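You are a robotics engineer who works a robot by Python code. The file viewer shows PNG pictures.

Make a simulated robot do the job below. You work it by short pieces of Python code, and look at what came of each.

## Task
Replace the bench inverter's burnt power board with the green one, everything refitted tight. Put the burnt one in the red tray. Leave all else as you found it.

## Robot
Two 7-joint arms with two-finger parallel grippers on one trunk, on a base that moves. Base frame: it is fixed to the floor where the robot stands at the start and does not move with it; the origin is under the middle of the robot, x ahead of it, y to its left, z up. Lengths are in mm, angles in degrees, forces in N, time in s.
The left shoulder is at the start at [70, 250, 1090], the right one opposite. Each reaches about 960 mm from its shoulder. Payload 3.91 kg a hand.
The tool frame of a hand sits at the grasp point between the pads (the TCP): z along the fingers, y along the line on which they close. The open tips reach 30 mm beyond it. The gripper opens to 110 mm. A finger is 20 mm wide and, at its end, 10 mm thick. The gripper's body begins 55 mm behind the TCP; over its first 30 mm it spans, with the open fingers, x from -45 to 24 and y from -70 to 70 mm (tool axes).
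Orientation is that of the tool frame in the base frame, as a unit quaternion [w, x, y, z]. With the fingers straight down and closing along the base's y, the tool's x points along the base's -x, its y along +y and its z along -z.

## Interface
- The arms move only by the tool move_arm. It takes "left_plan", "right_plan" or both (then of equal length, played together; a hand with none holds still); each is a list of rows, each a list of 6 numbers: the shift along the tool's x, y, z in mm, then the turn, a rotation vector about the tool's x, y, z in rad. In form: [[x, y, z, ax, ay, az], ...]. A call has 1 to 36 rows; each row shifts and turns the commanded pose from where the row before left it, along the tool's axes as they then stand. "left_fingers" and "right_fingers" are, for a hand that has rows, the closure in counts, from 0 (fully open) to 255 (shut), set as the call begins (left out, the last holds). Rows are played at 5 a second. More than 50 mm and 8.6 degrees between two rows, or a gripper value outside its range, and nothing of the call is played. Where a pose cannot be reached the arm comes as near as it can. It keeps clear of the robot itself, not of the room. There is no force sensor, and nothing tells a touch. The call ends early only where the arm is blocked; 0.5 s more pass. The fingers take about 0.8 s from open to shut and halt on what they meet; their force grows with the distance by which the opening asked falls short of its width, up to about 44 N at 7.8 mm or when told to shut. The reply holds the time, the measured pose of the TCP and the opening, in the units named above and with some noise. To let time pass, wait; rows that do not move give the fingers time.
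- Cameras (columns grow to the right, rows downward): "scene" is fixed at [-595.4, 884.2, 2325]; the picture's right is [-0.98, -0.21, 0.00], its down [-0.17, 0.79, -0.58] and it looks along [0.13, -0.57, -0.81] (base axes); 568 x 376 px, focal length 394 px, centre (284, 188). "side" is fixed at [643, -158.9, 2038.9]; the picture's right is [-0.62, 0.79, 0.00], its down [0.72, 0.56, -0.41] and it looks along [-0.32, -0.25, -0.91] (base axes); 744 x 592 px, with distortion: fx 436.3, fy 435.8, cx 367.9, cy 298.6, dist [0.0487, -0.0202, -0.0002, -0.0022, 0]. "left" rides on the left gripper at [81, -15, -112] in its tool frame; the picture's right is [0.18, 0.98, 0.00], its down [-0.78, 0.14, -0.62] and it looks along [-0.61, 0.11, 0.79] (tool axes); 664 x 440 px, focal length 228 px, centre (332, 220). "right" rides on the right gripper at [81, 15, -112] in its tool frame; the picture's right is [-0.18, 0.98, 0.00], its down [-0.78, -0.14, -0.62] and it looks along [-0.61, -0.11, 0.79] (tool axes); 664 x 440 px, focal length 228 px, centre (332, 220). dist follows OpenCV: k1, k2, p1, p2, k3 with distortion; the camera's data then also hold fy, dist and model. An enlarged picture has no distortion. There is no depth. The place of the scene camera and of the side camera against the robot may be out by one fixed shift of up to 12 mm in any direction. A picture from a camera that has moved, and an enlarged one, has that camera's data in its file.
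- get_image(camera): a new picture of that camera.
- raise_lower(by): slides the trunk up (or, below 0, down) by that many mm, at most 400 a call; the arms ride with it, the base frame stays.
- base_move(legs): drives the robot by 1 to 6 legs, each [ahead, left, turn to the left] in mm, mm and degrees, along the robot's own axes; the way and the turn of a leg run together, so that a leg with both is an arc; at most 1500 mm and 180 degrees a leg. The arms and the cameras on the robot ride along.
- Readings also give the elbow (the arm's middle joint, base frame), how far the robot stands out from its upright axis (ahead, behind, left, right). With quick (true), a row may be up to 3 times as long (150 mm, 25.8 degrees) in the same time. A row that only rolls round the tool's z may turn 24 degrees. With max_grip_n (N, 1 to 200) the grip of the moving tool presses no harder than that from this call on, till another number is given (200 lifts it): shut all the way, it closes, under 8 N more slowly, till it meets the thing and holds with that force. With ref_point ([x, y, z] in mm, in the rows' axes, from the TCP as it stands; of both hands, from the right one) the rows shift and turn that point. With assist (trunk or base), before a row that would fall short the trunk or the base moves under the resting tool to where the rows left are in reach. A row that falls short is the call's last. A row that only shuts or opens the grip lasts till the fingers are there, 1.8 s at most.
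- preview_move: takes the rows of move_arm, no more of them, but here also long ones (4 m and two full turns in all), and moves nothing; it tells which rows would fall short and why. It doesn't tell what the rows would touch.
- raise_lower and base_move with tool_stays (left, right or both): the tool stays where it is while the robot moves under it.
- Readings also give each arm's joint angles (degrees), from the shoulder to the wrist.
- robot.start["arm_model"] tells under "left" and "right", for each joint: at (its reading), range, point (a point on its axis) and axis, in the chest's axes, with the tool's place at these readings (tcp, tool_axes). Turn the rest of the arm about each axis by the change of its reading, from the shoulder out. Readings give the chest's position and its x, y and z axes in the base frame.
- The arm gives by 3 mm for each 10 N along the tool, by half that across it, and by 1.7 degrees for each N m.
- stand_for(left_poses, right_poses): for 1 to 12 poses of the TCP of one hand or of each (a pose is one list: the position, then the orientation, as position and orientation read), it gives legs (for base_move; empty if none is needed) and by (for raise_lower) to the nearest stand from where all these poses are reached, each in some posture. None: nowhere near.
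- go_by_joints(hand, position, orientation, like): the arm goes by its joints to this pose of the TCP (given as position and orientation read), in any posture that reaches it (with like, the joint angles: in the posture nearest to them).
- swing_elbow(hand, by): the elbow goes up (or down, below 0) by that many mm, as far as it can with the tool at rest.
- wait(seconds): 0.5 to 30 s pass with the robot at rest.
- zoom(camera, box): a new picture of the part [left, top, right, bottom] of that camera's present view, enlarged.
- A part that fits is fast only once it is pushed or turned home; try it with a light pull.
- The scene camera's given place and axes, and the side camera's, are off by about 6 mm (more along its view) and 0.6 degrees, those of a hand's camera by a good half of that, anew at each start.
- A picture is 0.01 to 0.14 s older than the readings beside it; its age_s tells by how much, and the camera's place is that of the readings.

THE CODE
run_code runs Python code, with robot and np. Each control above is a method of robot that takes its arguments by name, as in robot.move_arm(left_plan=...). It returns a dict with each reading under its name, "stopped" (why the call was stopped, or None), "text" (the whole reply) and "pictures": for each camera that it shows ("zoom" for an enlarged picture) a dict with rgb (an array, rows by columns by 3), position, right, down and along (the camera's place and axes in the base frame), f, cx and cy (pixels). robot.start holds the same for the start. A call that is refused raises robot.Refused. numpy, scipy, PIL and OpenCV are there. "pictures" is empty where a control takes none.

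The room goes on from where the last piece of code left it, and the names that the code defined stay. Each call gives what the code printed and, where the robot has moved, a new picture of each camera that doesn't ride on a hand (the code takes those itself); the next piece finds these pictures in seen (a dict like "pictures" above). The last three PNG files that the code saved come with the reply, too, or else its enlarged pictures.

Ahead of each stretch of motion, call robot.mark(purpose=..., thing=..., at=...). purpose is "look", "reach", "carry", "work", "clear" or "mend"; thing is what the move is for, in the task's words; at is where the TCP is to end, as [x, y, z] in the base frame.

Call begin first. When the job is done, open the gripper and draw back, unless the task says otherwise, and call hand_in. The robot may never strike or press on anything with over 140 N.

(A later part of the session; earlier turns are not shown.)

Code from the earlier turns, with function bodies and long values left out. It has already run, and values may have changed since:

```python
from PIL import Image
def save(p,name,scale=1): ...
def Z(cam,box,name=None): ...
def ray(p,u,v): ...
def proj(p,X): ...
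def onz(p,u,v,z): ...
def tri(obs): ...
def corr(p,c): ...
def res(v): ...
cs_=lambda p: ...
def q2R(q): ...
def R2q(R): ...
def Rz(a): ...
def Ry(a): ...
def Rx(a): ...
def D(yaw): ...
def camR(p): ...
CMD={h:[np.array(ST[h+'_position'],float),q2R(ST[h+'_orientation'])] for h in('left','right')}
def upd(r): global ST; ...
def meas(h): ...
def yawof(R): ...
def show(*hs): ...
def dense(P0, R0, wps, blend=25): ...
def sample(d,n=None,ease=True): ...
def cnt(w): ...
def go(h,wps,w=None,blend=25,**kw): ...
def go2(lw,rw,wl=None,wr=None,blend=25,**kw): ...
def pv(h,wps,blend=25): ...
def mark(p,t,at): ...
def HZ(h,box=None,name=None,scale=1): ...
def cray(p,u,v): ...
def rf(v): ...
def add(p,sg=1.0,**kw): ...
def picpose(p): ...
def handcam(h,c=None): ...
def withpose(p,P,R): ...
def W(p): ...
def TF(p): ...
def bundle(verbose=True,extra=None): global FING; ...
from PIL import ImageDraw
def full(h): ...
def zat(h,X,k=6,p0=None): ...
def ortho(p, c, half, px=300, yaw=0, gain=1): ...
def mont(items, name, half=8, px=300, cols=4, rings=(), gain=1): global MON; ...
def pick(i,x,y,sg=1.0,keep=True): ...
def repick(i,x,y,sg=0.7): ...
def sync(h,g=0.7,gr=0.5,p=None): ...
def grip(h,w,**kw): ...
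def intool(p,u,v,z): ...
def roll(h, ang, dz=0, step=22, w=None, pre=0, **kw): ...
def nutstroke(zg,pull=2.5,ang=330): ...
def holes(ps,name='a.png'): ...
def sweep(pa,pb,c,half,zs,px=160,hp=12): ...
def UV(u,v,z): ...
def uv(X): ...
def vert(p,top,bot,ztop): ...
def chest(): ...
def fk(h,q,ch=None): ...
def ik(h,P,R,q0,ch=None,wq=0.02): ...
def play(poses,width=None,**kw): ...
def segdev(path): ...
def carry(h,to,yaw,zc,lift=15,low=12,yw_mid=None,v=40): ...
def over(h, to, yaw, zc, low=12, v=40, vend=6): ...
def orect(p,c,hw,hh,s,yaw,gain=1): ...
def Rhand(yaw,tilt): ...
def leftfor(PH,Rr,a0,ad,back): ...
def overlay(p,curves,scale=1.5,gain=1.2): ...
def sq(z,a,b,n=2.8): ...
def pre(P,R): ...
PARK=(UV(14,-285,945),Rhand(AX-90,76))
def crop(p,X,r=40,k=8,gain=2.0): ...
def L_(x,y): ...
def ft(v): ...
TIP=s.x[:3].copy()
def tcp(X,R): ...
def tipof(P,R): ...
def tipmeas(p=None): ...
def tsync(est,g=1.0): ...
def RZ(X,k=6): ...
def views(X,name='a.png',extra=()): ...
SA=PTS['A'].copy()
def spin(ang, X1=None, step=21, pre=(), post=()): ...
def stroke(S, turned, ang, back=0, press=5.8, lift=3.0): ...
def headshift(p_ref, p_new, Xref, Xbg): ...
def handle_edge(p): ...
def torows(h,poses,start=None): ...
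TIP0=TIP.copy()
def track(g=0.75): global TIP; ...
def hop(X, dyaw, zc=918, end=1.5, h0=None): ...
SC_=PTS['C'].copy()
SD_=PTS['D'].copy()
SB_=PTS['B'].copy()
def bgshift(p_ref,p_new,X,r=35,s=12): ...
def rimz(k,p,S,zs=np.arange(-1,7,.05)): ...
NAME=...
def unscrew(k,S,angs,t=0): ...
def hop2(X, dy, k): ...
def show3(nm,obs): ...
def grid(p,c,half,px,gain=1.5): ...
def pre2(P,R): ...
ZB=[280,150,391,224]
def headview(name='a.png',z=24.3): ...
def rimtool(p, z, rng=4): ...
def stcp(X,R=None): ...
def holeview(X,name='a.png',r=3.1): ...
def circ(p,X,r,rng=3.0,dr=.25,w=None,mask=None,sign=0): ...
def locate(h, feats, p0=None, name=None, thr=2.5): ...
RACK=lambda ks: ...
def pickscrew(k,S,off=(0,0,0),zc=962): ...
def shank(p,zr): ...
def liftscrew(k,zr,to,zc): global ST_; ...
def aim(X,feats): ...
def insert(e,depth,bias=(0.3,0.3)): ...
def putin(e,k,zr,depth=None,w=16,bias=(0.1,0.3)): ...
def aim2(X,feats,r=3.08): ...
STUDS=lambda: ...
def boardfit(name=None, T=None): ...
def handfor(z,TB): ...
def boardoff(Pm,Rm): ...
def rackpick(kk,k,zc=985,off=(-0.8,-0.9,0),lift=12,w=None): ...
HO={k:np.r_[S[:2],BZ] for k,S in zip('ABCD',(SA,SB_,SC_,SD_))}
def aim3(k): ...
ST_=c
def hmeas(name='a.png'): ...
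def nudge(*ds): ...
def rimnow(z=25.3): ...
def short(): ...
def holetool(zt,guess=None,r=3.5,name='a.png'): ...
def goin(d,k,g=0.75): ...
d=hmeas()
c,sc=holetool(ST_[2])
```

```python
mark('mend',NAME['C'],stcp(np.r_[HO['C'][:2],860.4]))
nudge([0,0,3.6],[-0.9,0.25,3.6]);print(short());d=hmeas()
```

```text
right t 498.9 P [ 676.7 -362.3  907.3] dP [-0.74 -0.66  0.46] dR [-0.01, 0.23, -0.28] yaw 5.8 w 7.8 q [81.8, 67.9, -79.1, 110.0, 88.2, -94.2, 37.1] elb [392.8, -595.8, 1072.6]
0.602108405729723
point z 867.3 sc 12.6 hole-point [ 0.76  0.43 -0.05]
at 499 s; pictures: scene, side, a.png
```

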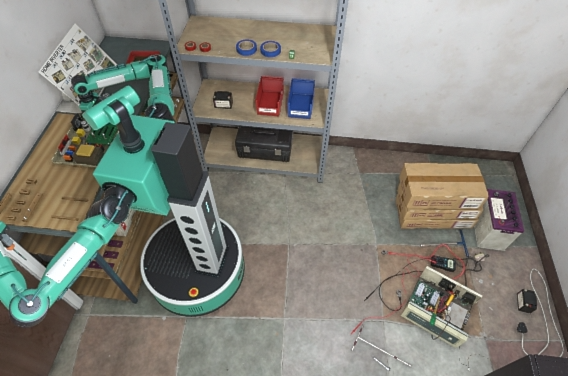

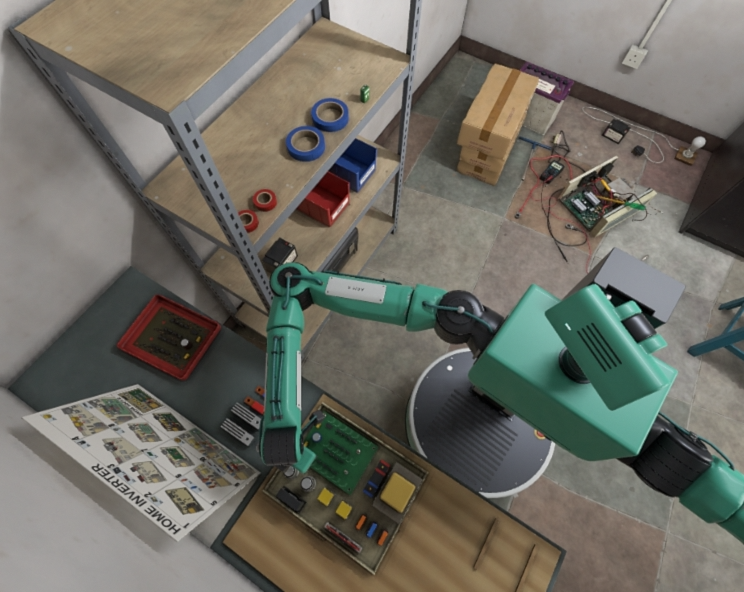

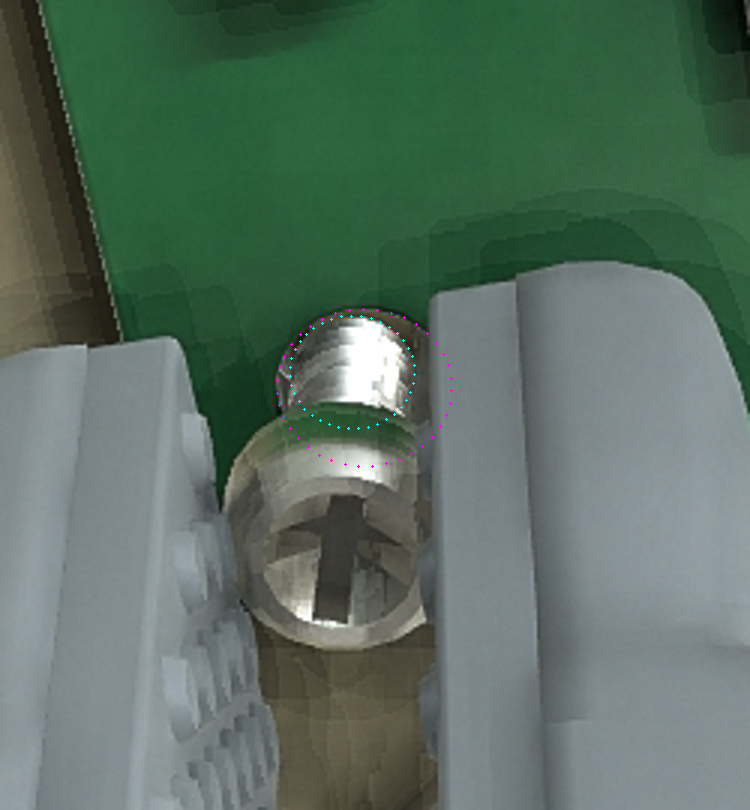

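```python
nudge([0.45,0.35,-0.1],[0.5,0.4,-1.0]);print(short());d=hmeas()
```

```text
right t 501.7 P [ 678.2 -361.4  907.1] dP [ 0.26 -0.16  1.26] dR [-0.01, 0.11, -0.28] yaw 5.8 w 7.8 q [84.4, 68.0, -81.8, 109.9, 89.0, -93.5, 37.1] elb [390.9, -599.3, 1077.6]
0.8486658970724648
point z 866.6 sc 12.4 hole-point [0.68 0.27 0.71]
at 502 s; pictures: scene, side, a.png
```

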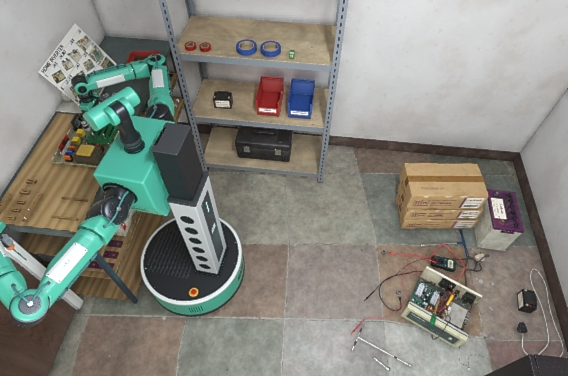

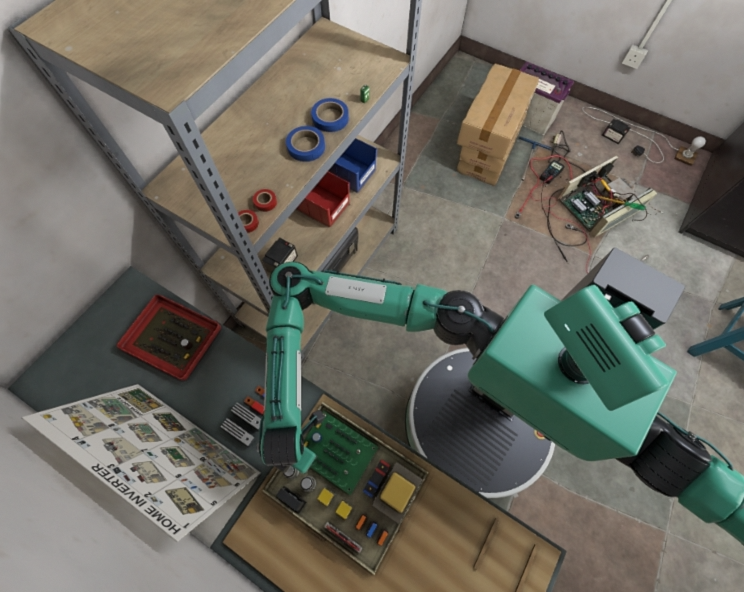

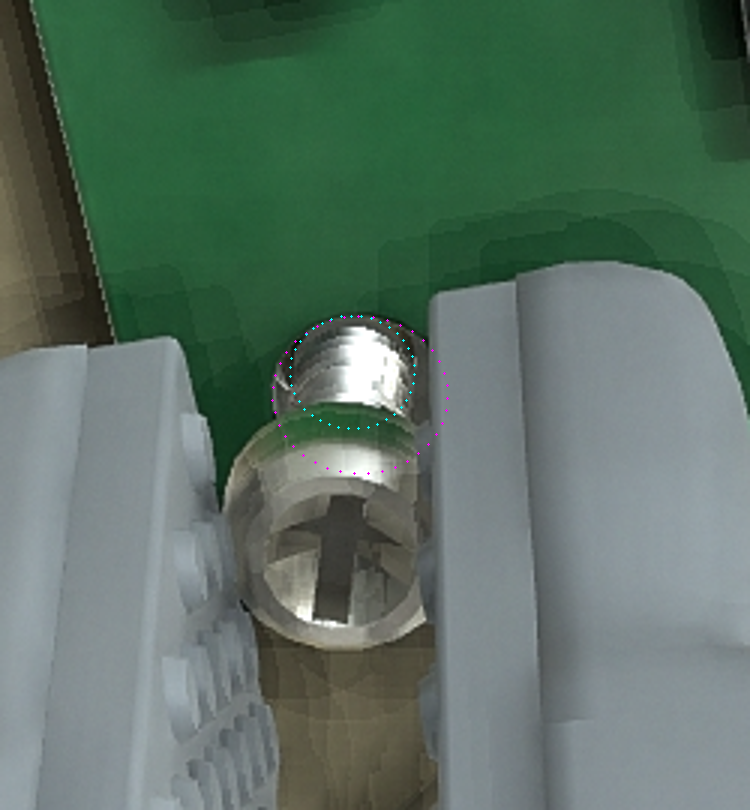

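```python
mark('carry',NAME['C'],stcp(np.r_[HO['C'][:2],860.4]))
r0=rimnow()
nudge([0.4,0.15,-1.0],[0.4,0.15,-2.4]);s=short();r1=rimnow();print('short',s,r1-r0)
def seat(r0):
    pz=picpose(full('right'))[0][2]-ST_[2];dz=860.8-pz;print('pz',pz)
    nudge([0,0,dz/2],[0,0,dz]);s=short();r1=rimnow();print('short',s,r1-r0,'pz',picpose(full('right'))[0][2]-ST_[2])
if s<1.5 and np.linalg.norm(r1-r0)<0.6: seat(r0)
p=headview('a.png')
```

```text
right t 502.5 P [ 677.1 -362.5  903.4] dP [-1.24 -1.41 -0.04] dR [0.11, 0.12, -0.28] yaw 5.8 w 7.8 q [84.1, 68.0, -81.9, 109.9, 88.8, -93.2, 37.1] elb [390.9, -599.3, 1077.6]
short 0.8617083572942192 [0. 0. 0.]
pz 864.1022957634449
right t 504.4 P [ 676.7 -361.9  901.4] dP [-1.64 -0.81  1.26] dR [-0.01, 0.11, -0.28] yaw 5.8 w 7.8 q [83.8, 68.0, -82.0, 109.9, 88.5, -93.0, 37.2] elb [391.3, -599.6, 1073.2]
short 1.5855133500949705 [0.45 0.   0.  ] pz 861.6358030476914
at 506 s; pictures: scene, side, a.png
```

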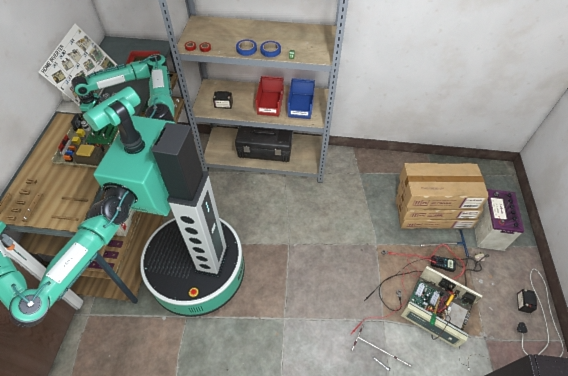

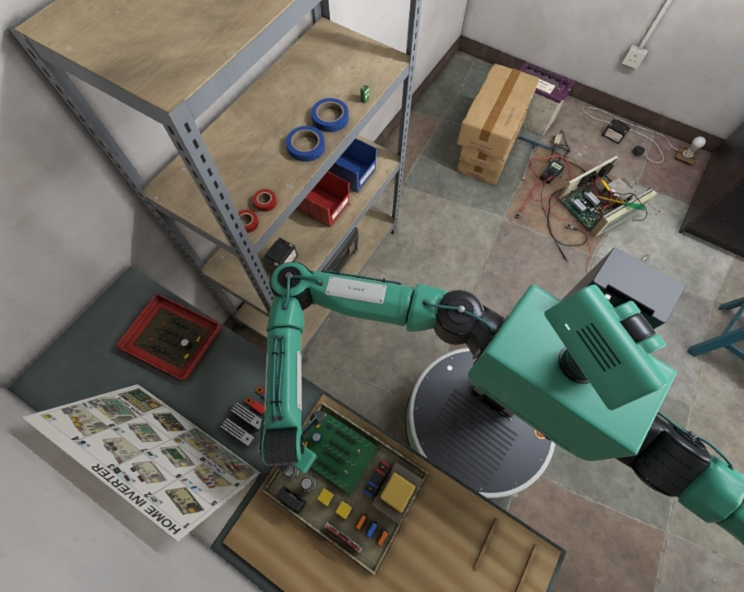

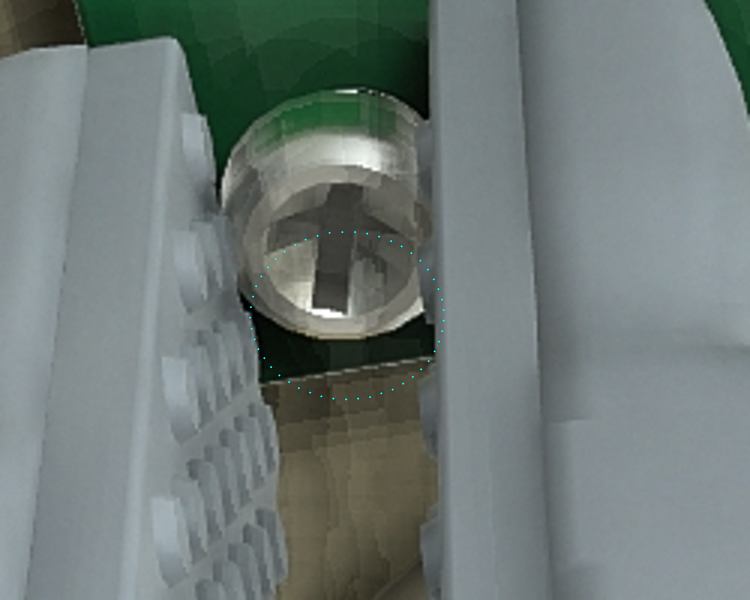

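```python
def release(k,w=14):
    mark('clear',NAME[k],CMD['right'][0]+[0,0,40])
    P,R=CMD['right'];play({'right':[(P+[0,0,1.5],R)]*2},{'right':w});show('right')
    p=headview('a.png',25.5);Pm,Rm=picpose(p);zt=Pm[2]-875.1;r=rimtool(p,zt);print(r)
    print('rim world',Pm+Rm@r[0],HO[k])
release('C')
```

```text
right t 506.8 P [ 678.8 -362.   901.7] dP [ 0.46 -0.91  0.06] dR [0.13, -0.22, -0.28] yaw 5.8 w 13.9 q [83.8, 68.1, -81.8, 110.0, 88.4, -92.8, 37.2] elb [391.3, -599.6, 1073.2]
(array([ 3.8 , -0.25, 26.73]), 10.3)
rim world [ 674.94 -362.69  875.08] [ 674.84 -361.84  867.3 ]
at 507 s; pictures: scene, side, a.png
```

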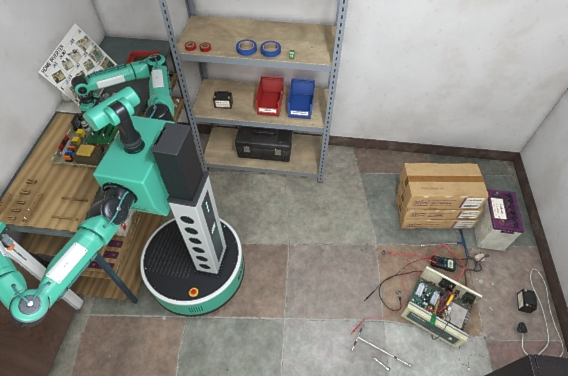

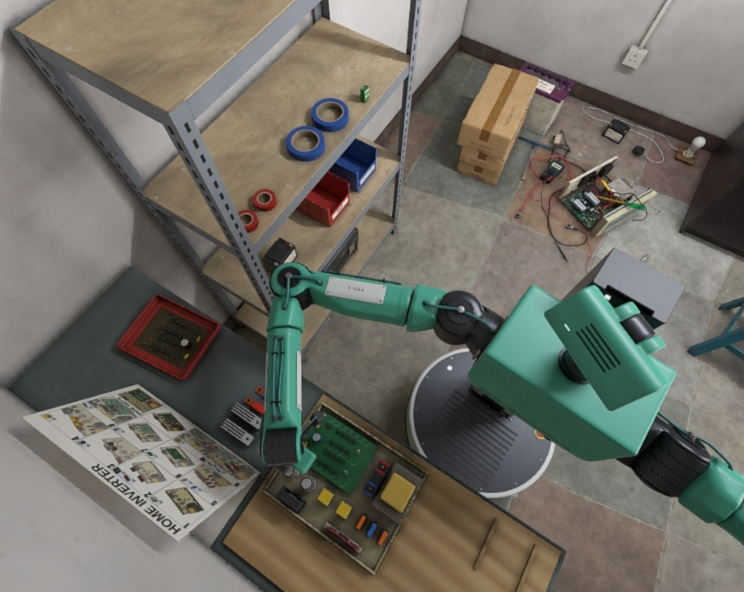

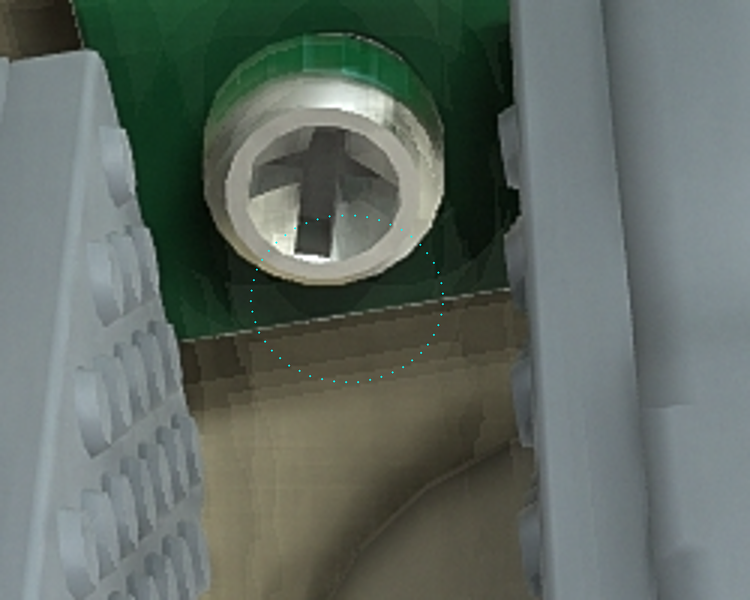

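```python
r=rackpick('k3','B',zc=985,off=(-0.9,-0.4,0),w=16)
```

```text
right t 513.4 P [700.4 213.6 894.1] dP [ 1.53 -1.11  1.5 ] dR [-0.11, -0.12, -0.39] yaw 5.7 w 15.7 q [87.6, -9.2, -87.6, 68.5, 86.5, -91.6, 73.0] elb [604.5, -148.3, 1074.5]
[ 0.45 -0.29 31.85] (array([ 0.95,  1.4 , 25.3 ]), 13.4)
at 513 s; pictures: scene, side, a.png
```

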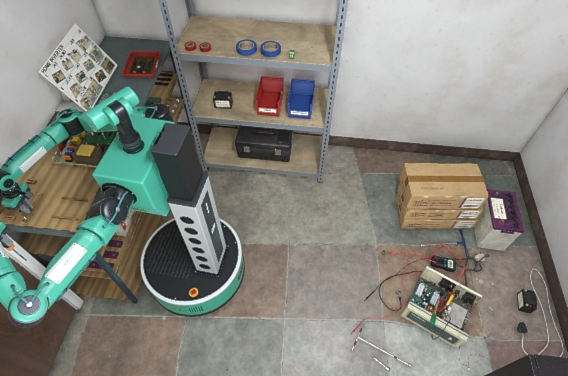

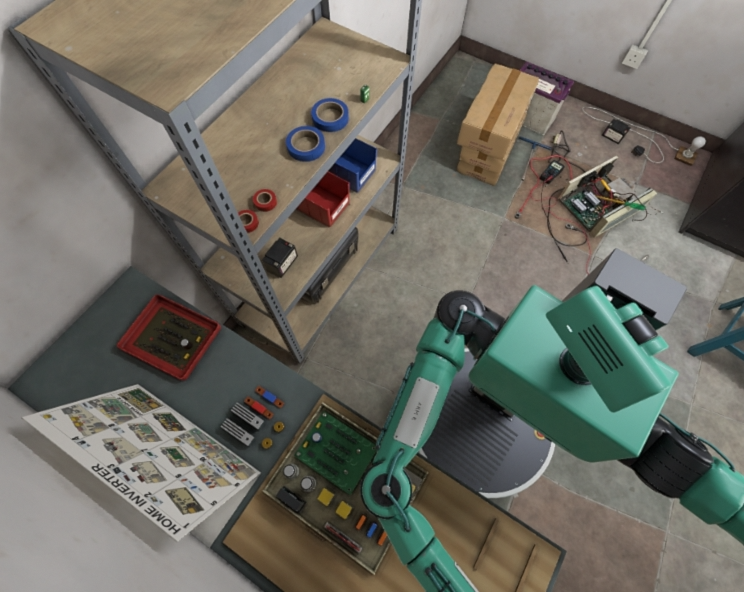

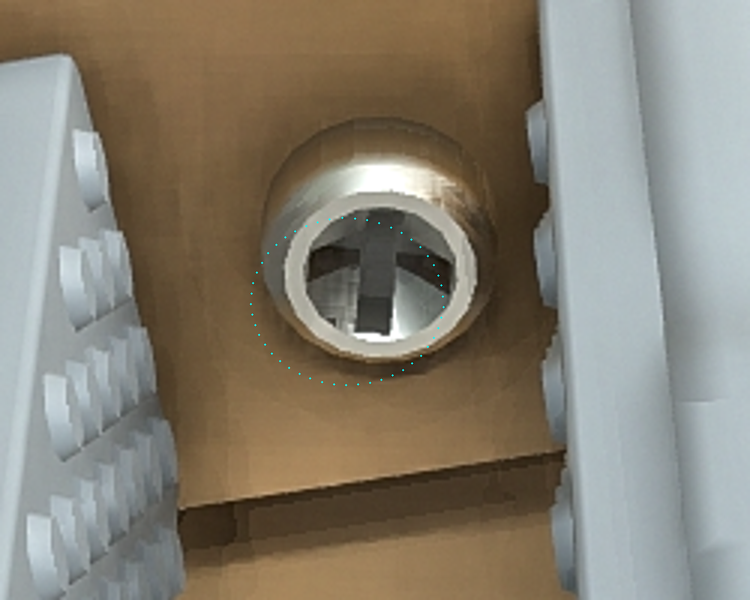

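```python
P,R=CMD['right'];play({'right':[(P+[0,1.0,-0.9],R)]*2},{'right':0},max_grip_n=20)
liftscrew('B',25.5,HO['B']+[0.3,-0.3,2.5],988)
d=hmeas()
```

```text
w 7.9
right t 518.9 P [ 546.9 -223.9  910.9] dP [-0.61 -0.93  0.9 ] dR [-0.23, -0.01, -0.16] yaw 6.0 w 7.4 q [82.1, 61.0, -78.7, 135.6, 90.3, -95.9, 69.6] elb [433.3, -578.3, 1065.0]
rim [ 0.2  0.2 25.5] [ 0.65  0.35 25.5 ] shank [ 0.55  0.55 40.2 ] 11.0
point z 870.5 sc 12.1 hole-point [ 1.33  0.22 -3.17]
at 519 s; pictures: scene, side, a.png
```

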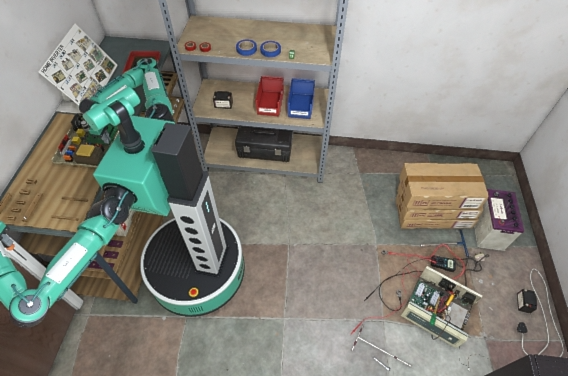

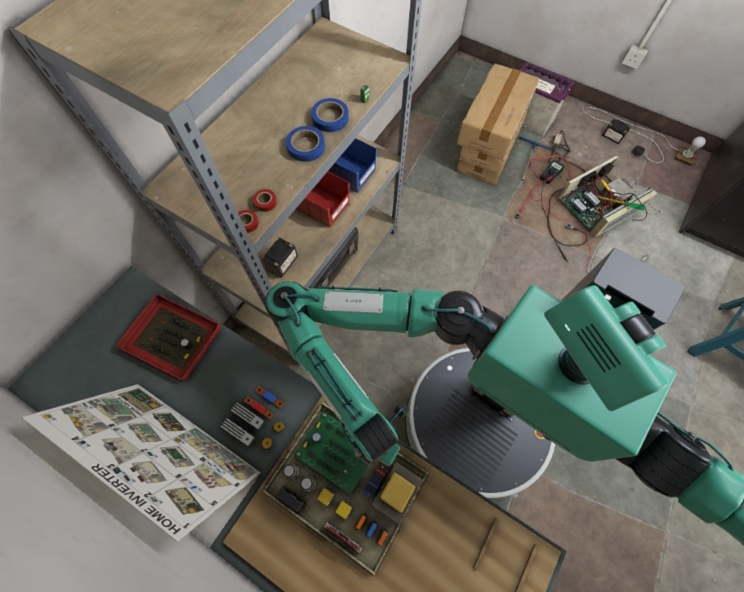

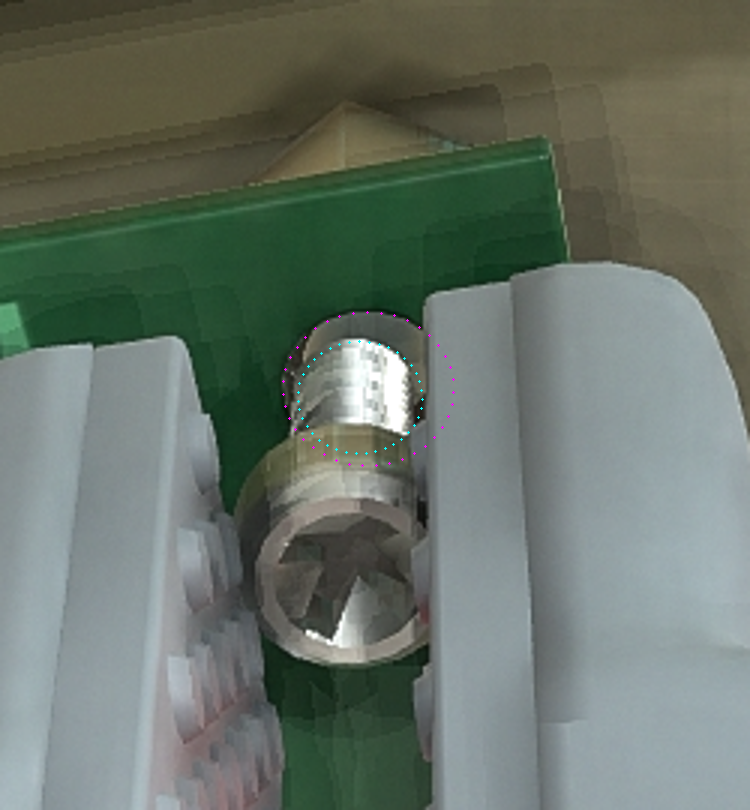

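```python
ST_=np.array([0.68,0.42,40.2])
nudge([0.7,0.2,-1.2],[1.1,0.3,-2.4]);d=hmeas()
```

```text
right t 519.5 P [ 547.9 -223.2  908.5] dP [-0.71 -0.53  0.9 ] dR [-0.23, -0.01, -0.39] yaw 5.7 w 7.4 q [82.0, 60.9, -78.8, 135.4, 90.0, -95.8, 69.6] elb [433.6, -576.6, 1060.6]
point z 868.3 sc 12.0 hole-point [-0.15  0.03 -1.05]
at 520 s; pictures: scene, side, a.png
```

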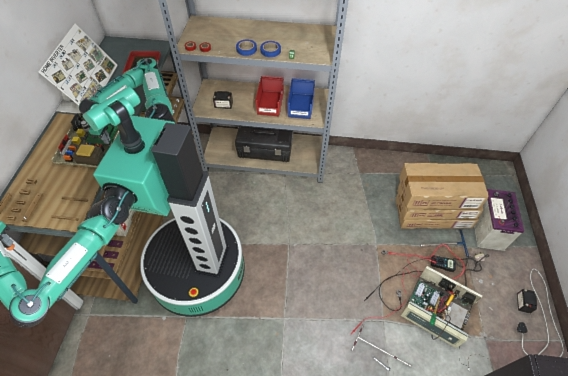

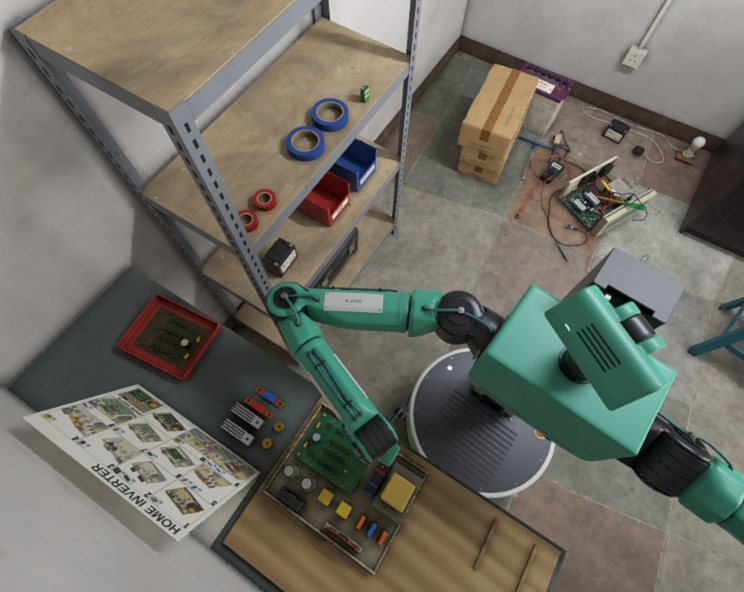

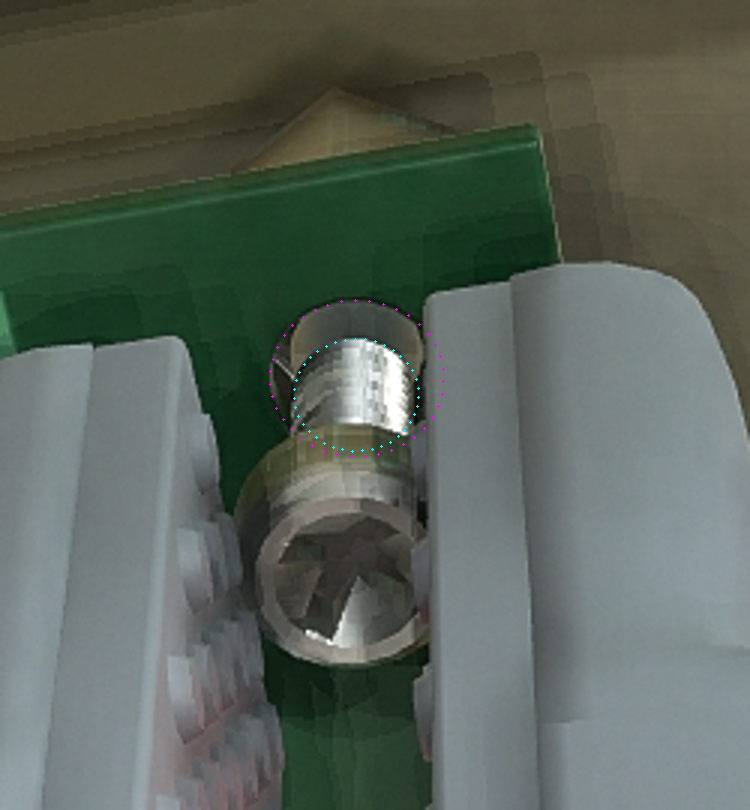

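```python
mark('carry',NAME['B'],stcp(np.r_[HO['B'][:2],860.4]))
r0=rimnow()
nudge([-0.1,0,-1.5],[-0.1,0,-3.0],[-0.1,0,-4.2]);s=short();r1=rimnow();print('short',s,r1-r0)
if s<1.8 and np.linalg.norm(r1-r0)<0.6: seat(r0)
p=headview('a.png')
```

```text
right t 522.0 P [ 547.7 -223.3  902.9] dP [-0.81 -0.63 -0.5 ] dR [-0.23, 0.1, -0.39] yaw 5.7 w 7.4 q [81.4, 60.8, -79.2, 135.5, 89.3, -95.4, 69.6] elb [435.2, -572.8, 1061.9]
short 0.41212974667985236 [0.6  0.15 0.  ]
at 522 s; pictures: scene, side, a.png
```

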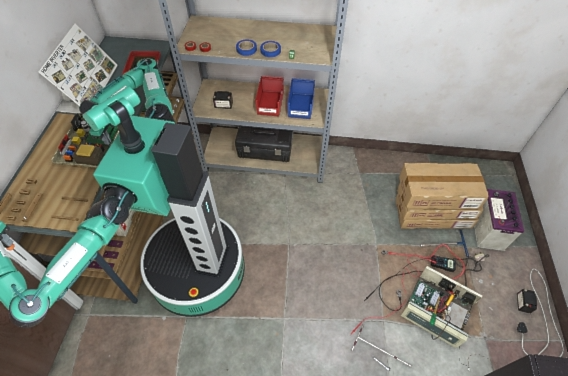

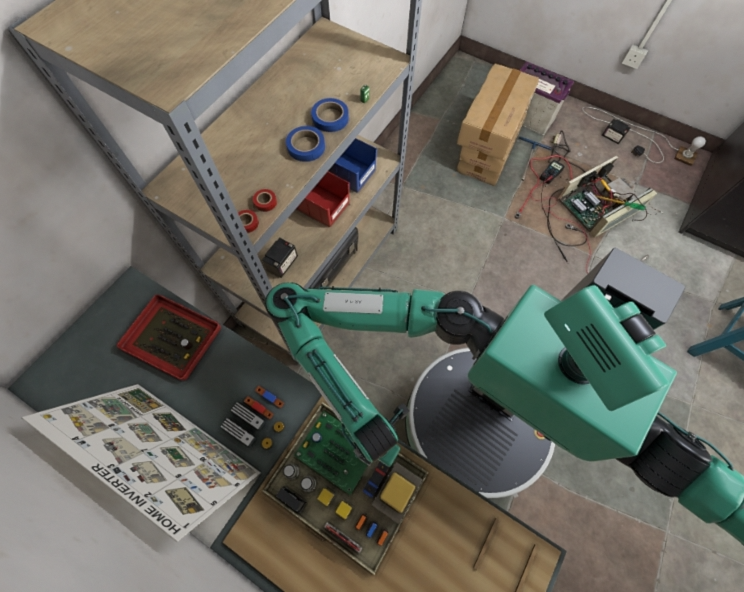

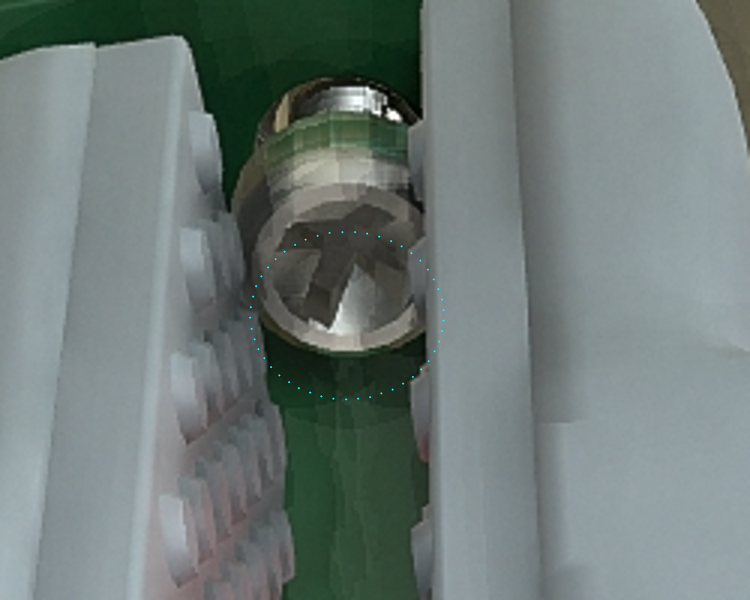

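```python
seat(r1);p=headview('b.png')
pz=picpose(full('right'))[0][2]-ST_[2]
if pz<862.2: release('B',16)
```

```text
pz 863.6177426097813
right t 522.8 P [ 548.7 -222.5  902.1] dP [0.19 0.17 1.52] dR [-0.12, 0.11, -0.39] yaw 5.7 w 7.4 q [81.2, 60.9, -79.2, 135.5, 89.1, -95.3, 69.5] elb [433.3, -573.1, 1059.4]
short 2.1615448471120544 [0.15 0.   0.  ] pz 862.5438022431306
at 523 s; pictures: scene, side, b.png
```

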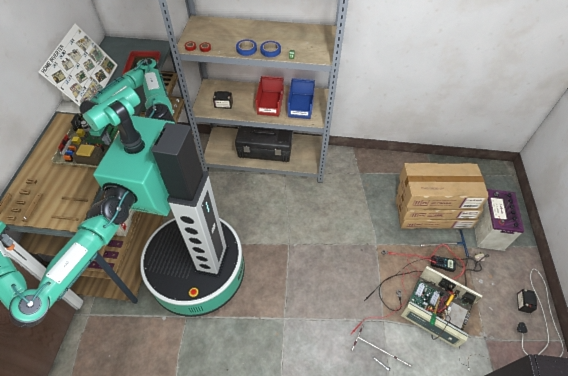

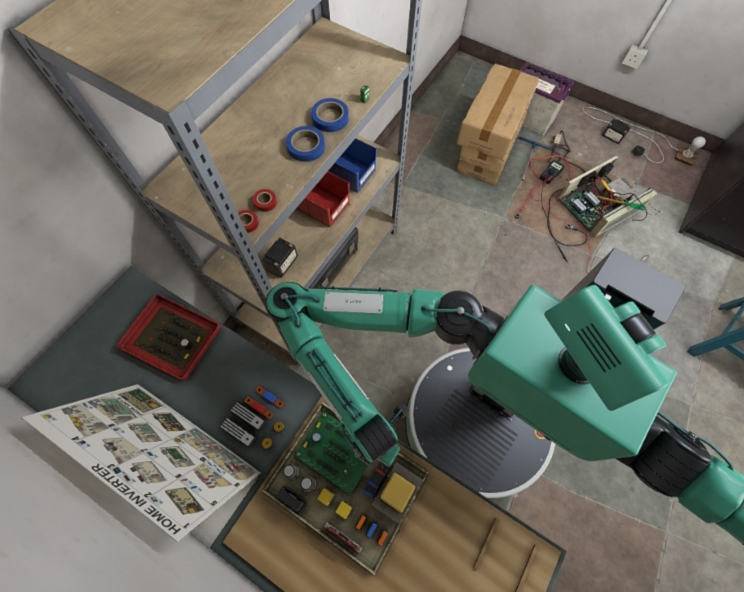

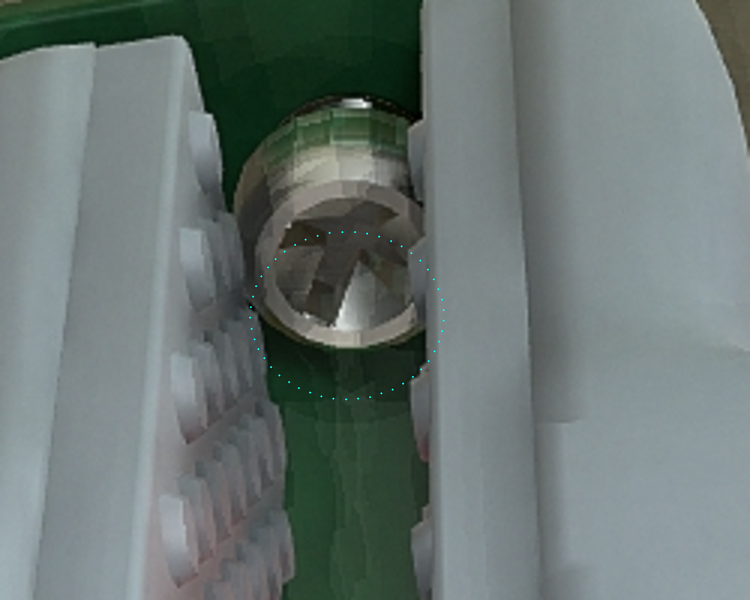

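```python
release('B',16)
```

```text
right t 523.5 P [ 548.  -221.6  902.2] dP [-0.51  1.07  0.12] dR [-0.12, 0.11, -0.39] yaw 5.7 w 16.3 q [81.8, 60.9, -80.3, 135.3, 88.9, -94.6, 69.5] elb [434.0, -572.7, 1064.1]
(array([ 1.1 , -0.4 , 26.71]), 13.3)
rim world [ 547.22 -222.34  875.1 ] [ 546.99 -222.49  867.3 ]
at 524 s; pictures: scene, side, a.png
```

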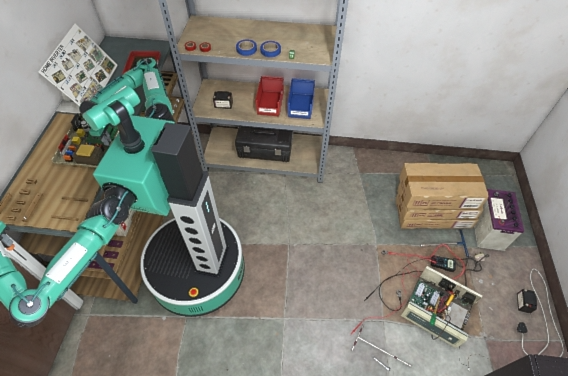

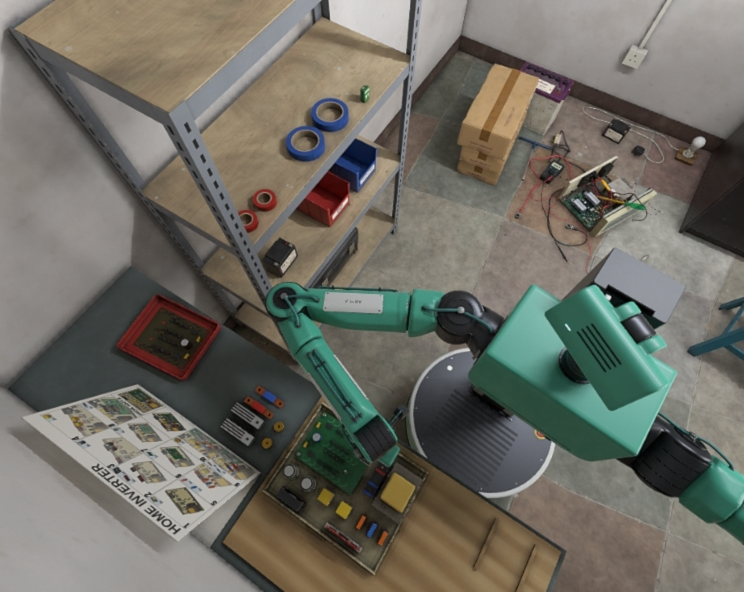

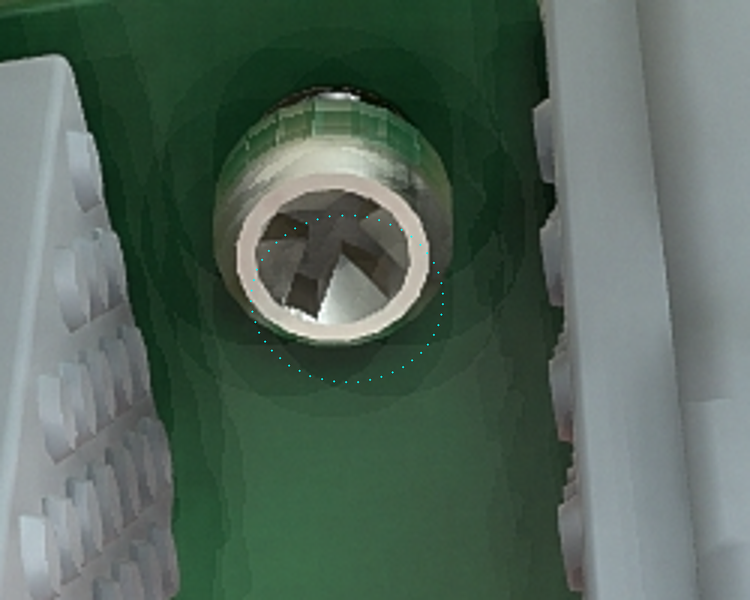

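```python
r=rackpick('k4','D',zc=985,off=(-1.0,0.4,-0.6))
```

```text
right t 527.8 P [696.7 254.9 892.6] dP [ 2.25 -0.35  0.6 ] dR [-0.23, 0.1, -0.39] yaw 5.7 w 16.3 q [88.0, -15.6, -87.8, 60.5, 86.9, -91.4, 71.5] elb [592.6, -104.2, 1078.8]
[ 1.07 -0.14 30.51] (array([ 1.7 ,  0.35, 25.3 ]), 11.8)
at 528 s; pictures: scene, side, a.png
```

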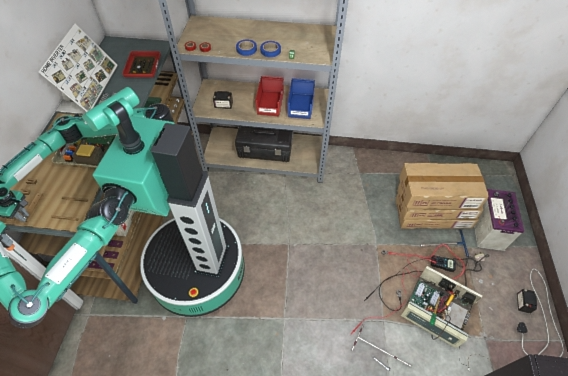

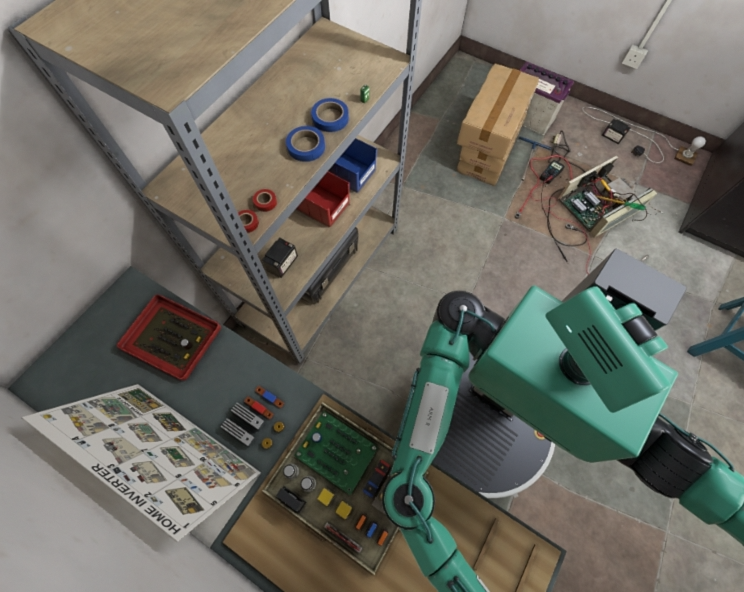

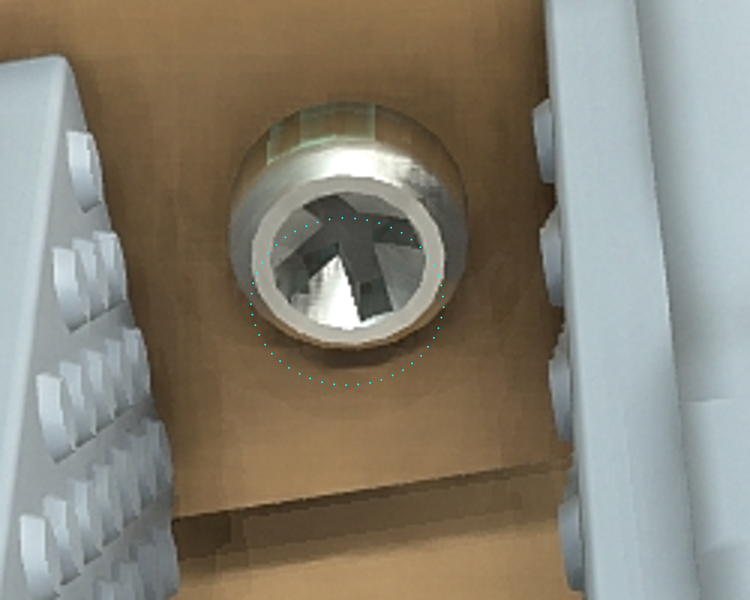

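```python
liftscrew('D',25.4,HO['D']+[1.2,0.1,2.2],988)
d=hmeas()
```

```text
w 8.2
right t 534.4 P [ 659.8 -210.5  909.5] dP [-0.88  0.04 -0.1 ] dR [-0.22, -0.13, -0.39] yaw 5.7 w 8.2 q [83.2, 52.0, -80.5, 116.2, 87.7, -95.6, 59.1] elb [484.3, -536.4, 1064.7]
rim [ 0.95  0.05 25.4 ] [ 0.95  0.05 25.4 ] shank [ 1.1 -0.  40.1] 11.2
point z 870.2 sc 12.6 hole-point [-0.27  0.77 -2.86]
at 534 s; pictures: scene, side, a.png
```

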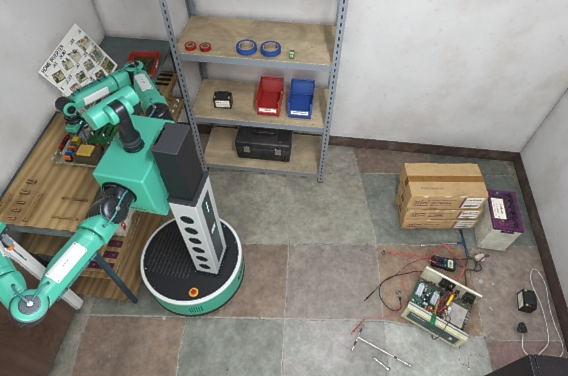

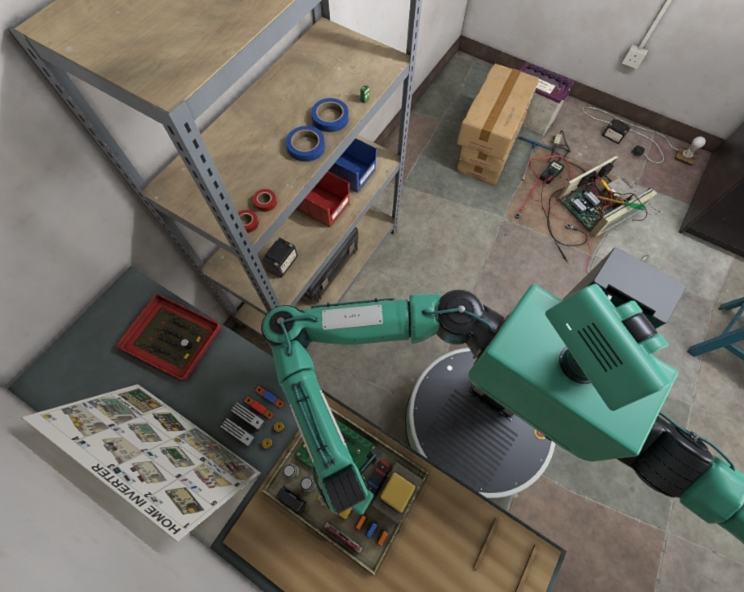

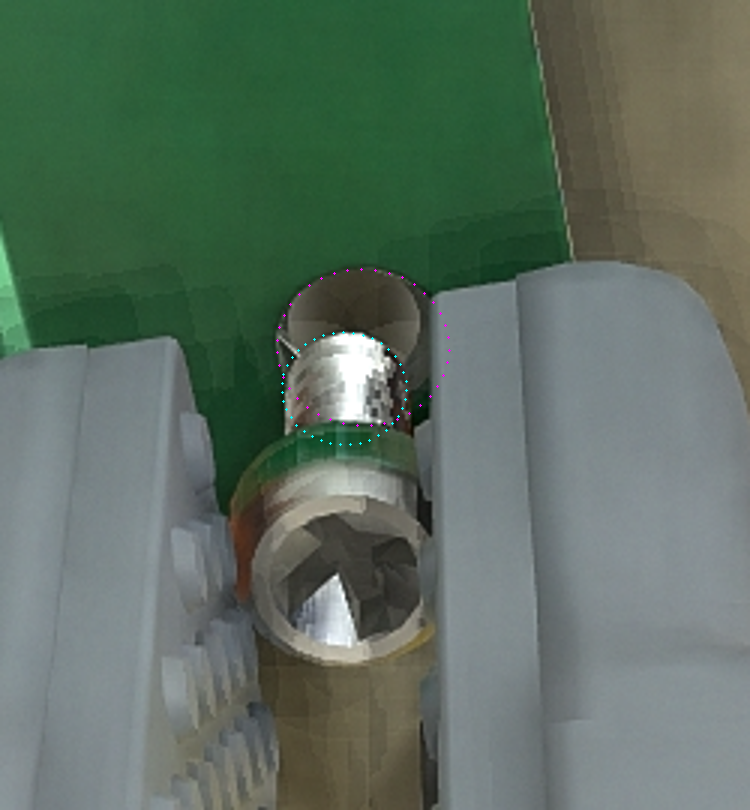

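```python
nudge([-0.05,0.25,-1.1],[-0.1,0.4,-2.2]);d=hmeas('b.png')
if abs(d[0])<0.45 and -0.3<d[1]<0.5:
    mark('carry',NAME['D'],stcp(np.r_[HO['D'][:2],860.4]))
    r0=rimnow()
    nudge([0,0,-1.5],[0,0,-2.8],[0,0,-4.0]);s=short();r1=rimnow();print('short',s,r1-r0)
    if s<1.8 and np.linalg.norm(r1-r0)<0.9: seat(r0)
    p=headview('a.png')
```

```text
right t 534.9 P [ 660.4 -210.8  907.6] dP [-0.18 -0.66  0.2 ] dR [-0.22, -0.13, -0.39] yaw 5.7 w 8.2 q [83.0, 51.9, -80.5, 116.2, 87.5, -95.4, 59.2] elb [482.8, -537.2, 1063.9]
point z 868.4 sc 12.8 hole-point [ 0.13  0.21 -1.09]
right t 535.8 P [ 659.4 -210.3  904.1] dP [-1.18 -0.16  0.7 ] dR [-0.22, -0.13, -0.39] yaw 5.7 w 8.2 q [82.6, 52.0, -80.7, 116.2, 87.1, -95.1, 59.2] elb [483.3, -536.6, 1063.1]
short 0.5815497499387448 [0. 0. 0.]
pz 863.8815497558618
right t 536.4 P [ 659.1 -210.6  901.4] dP [-1.48 -0.46  1.08] dR [-0.22, -0.13, -0.39] yaw 5.7 w 8.2 q [82.3, 52.0, -80.8, 116.3, 86.8, -94.9, 59.2] elb [480.8, -536.3, 1061.7]
short 0.7912267155336394 [0.3 0.  0. ] pz 861.0096769655948
at 536 s; pictures: scene, side, b.png, a.png
```

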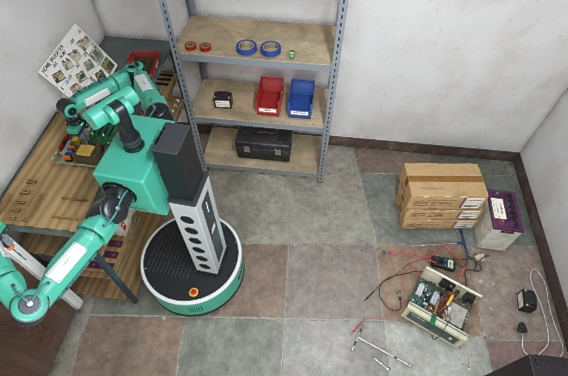

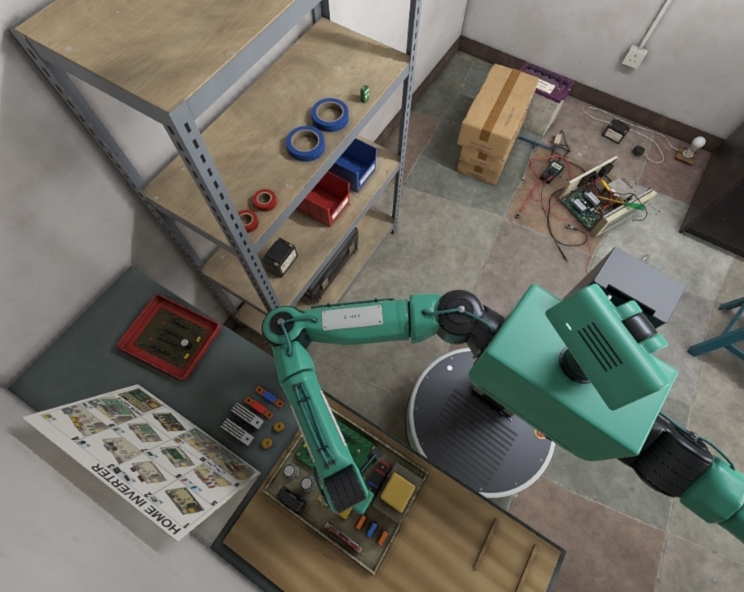

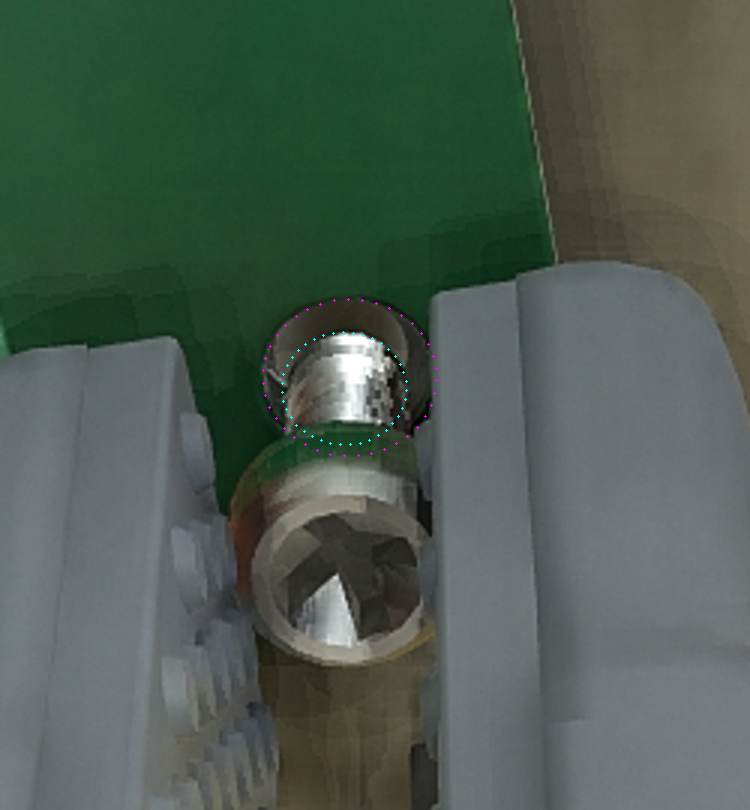

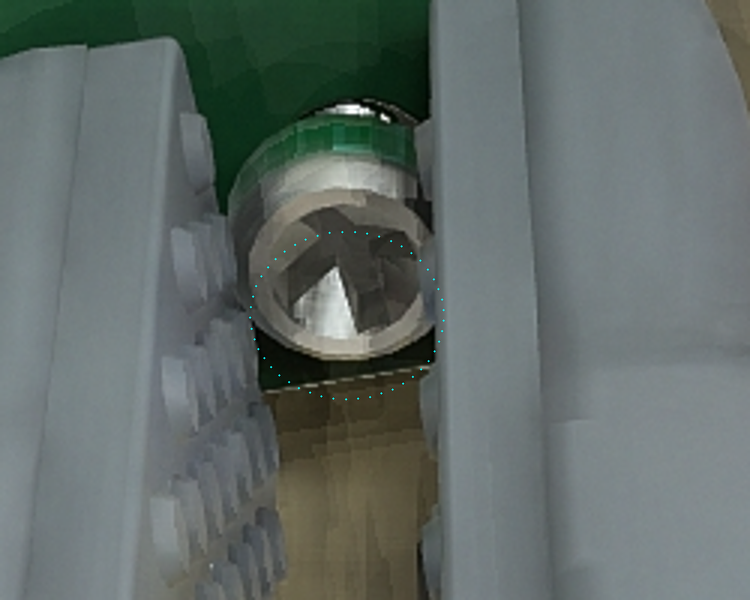

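```python
release('D',16)
print(TIP,TIP0,PARK,SA,SB_,SC_,SD_)
```

```text
right t 537.1 P [ 661.4 -209.3  901.4] dP [ 0.82  0.84 -0.42] dR [-0.34, -0.02, -0.39] yaw 5.7 w 15.8 q [82.4, 51.9, -80.8, 116.1, 86.9, -95.1, 59.1] elb [483.3, -533.8, 1062.9]
(array([ 1.7 ,  0.05, 27.03]), 12.2)
rim world [ 659.3 -210.5  875.1] [ 658.51 -210.54  867.3 ]
[ -0.06  -0.54 169.77] [ -0.06  -0.54 174.15] (array([ 622.22, -529.68,  945.  ]), array([[-0.03,  0.99, -0.1 ],
       [ 0.24,  0.11,  0.96],
       [ 0.97,  0.  , -0.24]])) [ 563.44 -373.95  871.86] [ 546.99 -222.49  871.65] [ 674.84 -361.84  871.83] [ 658.51 -210.54  871.73]
at 537 s; pictures: scene, side, a.png
```

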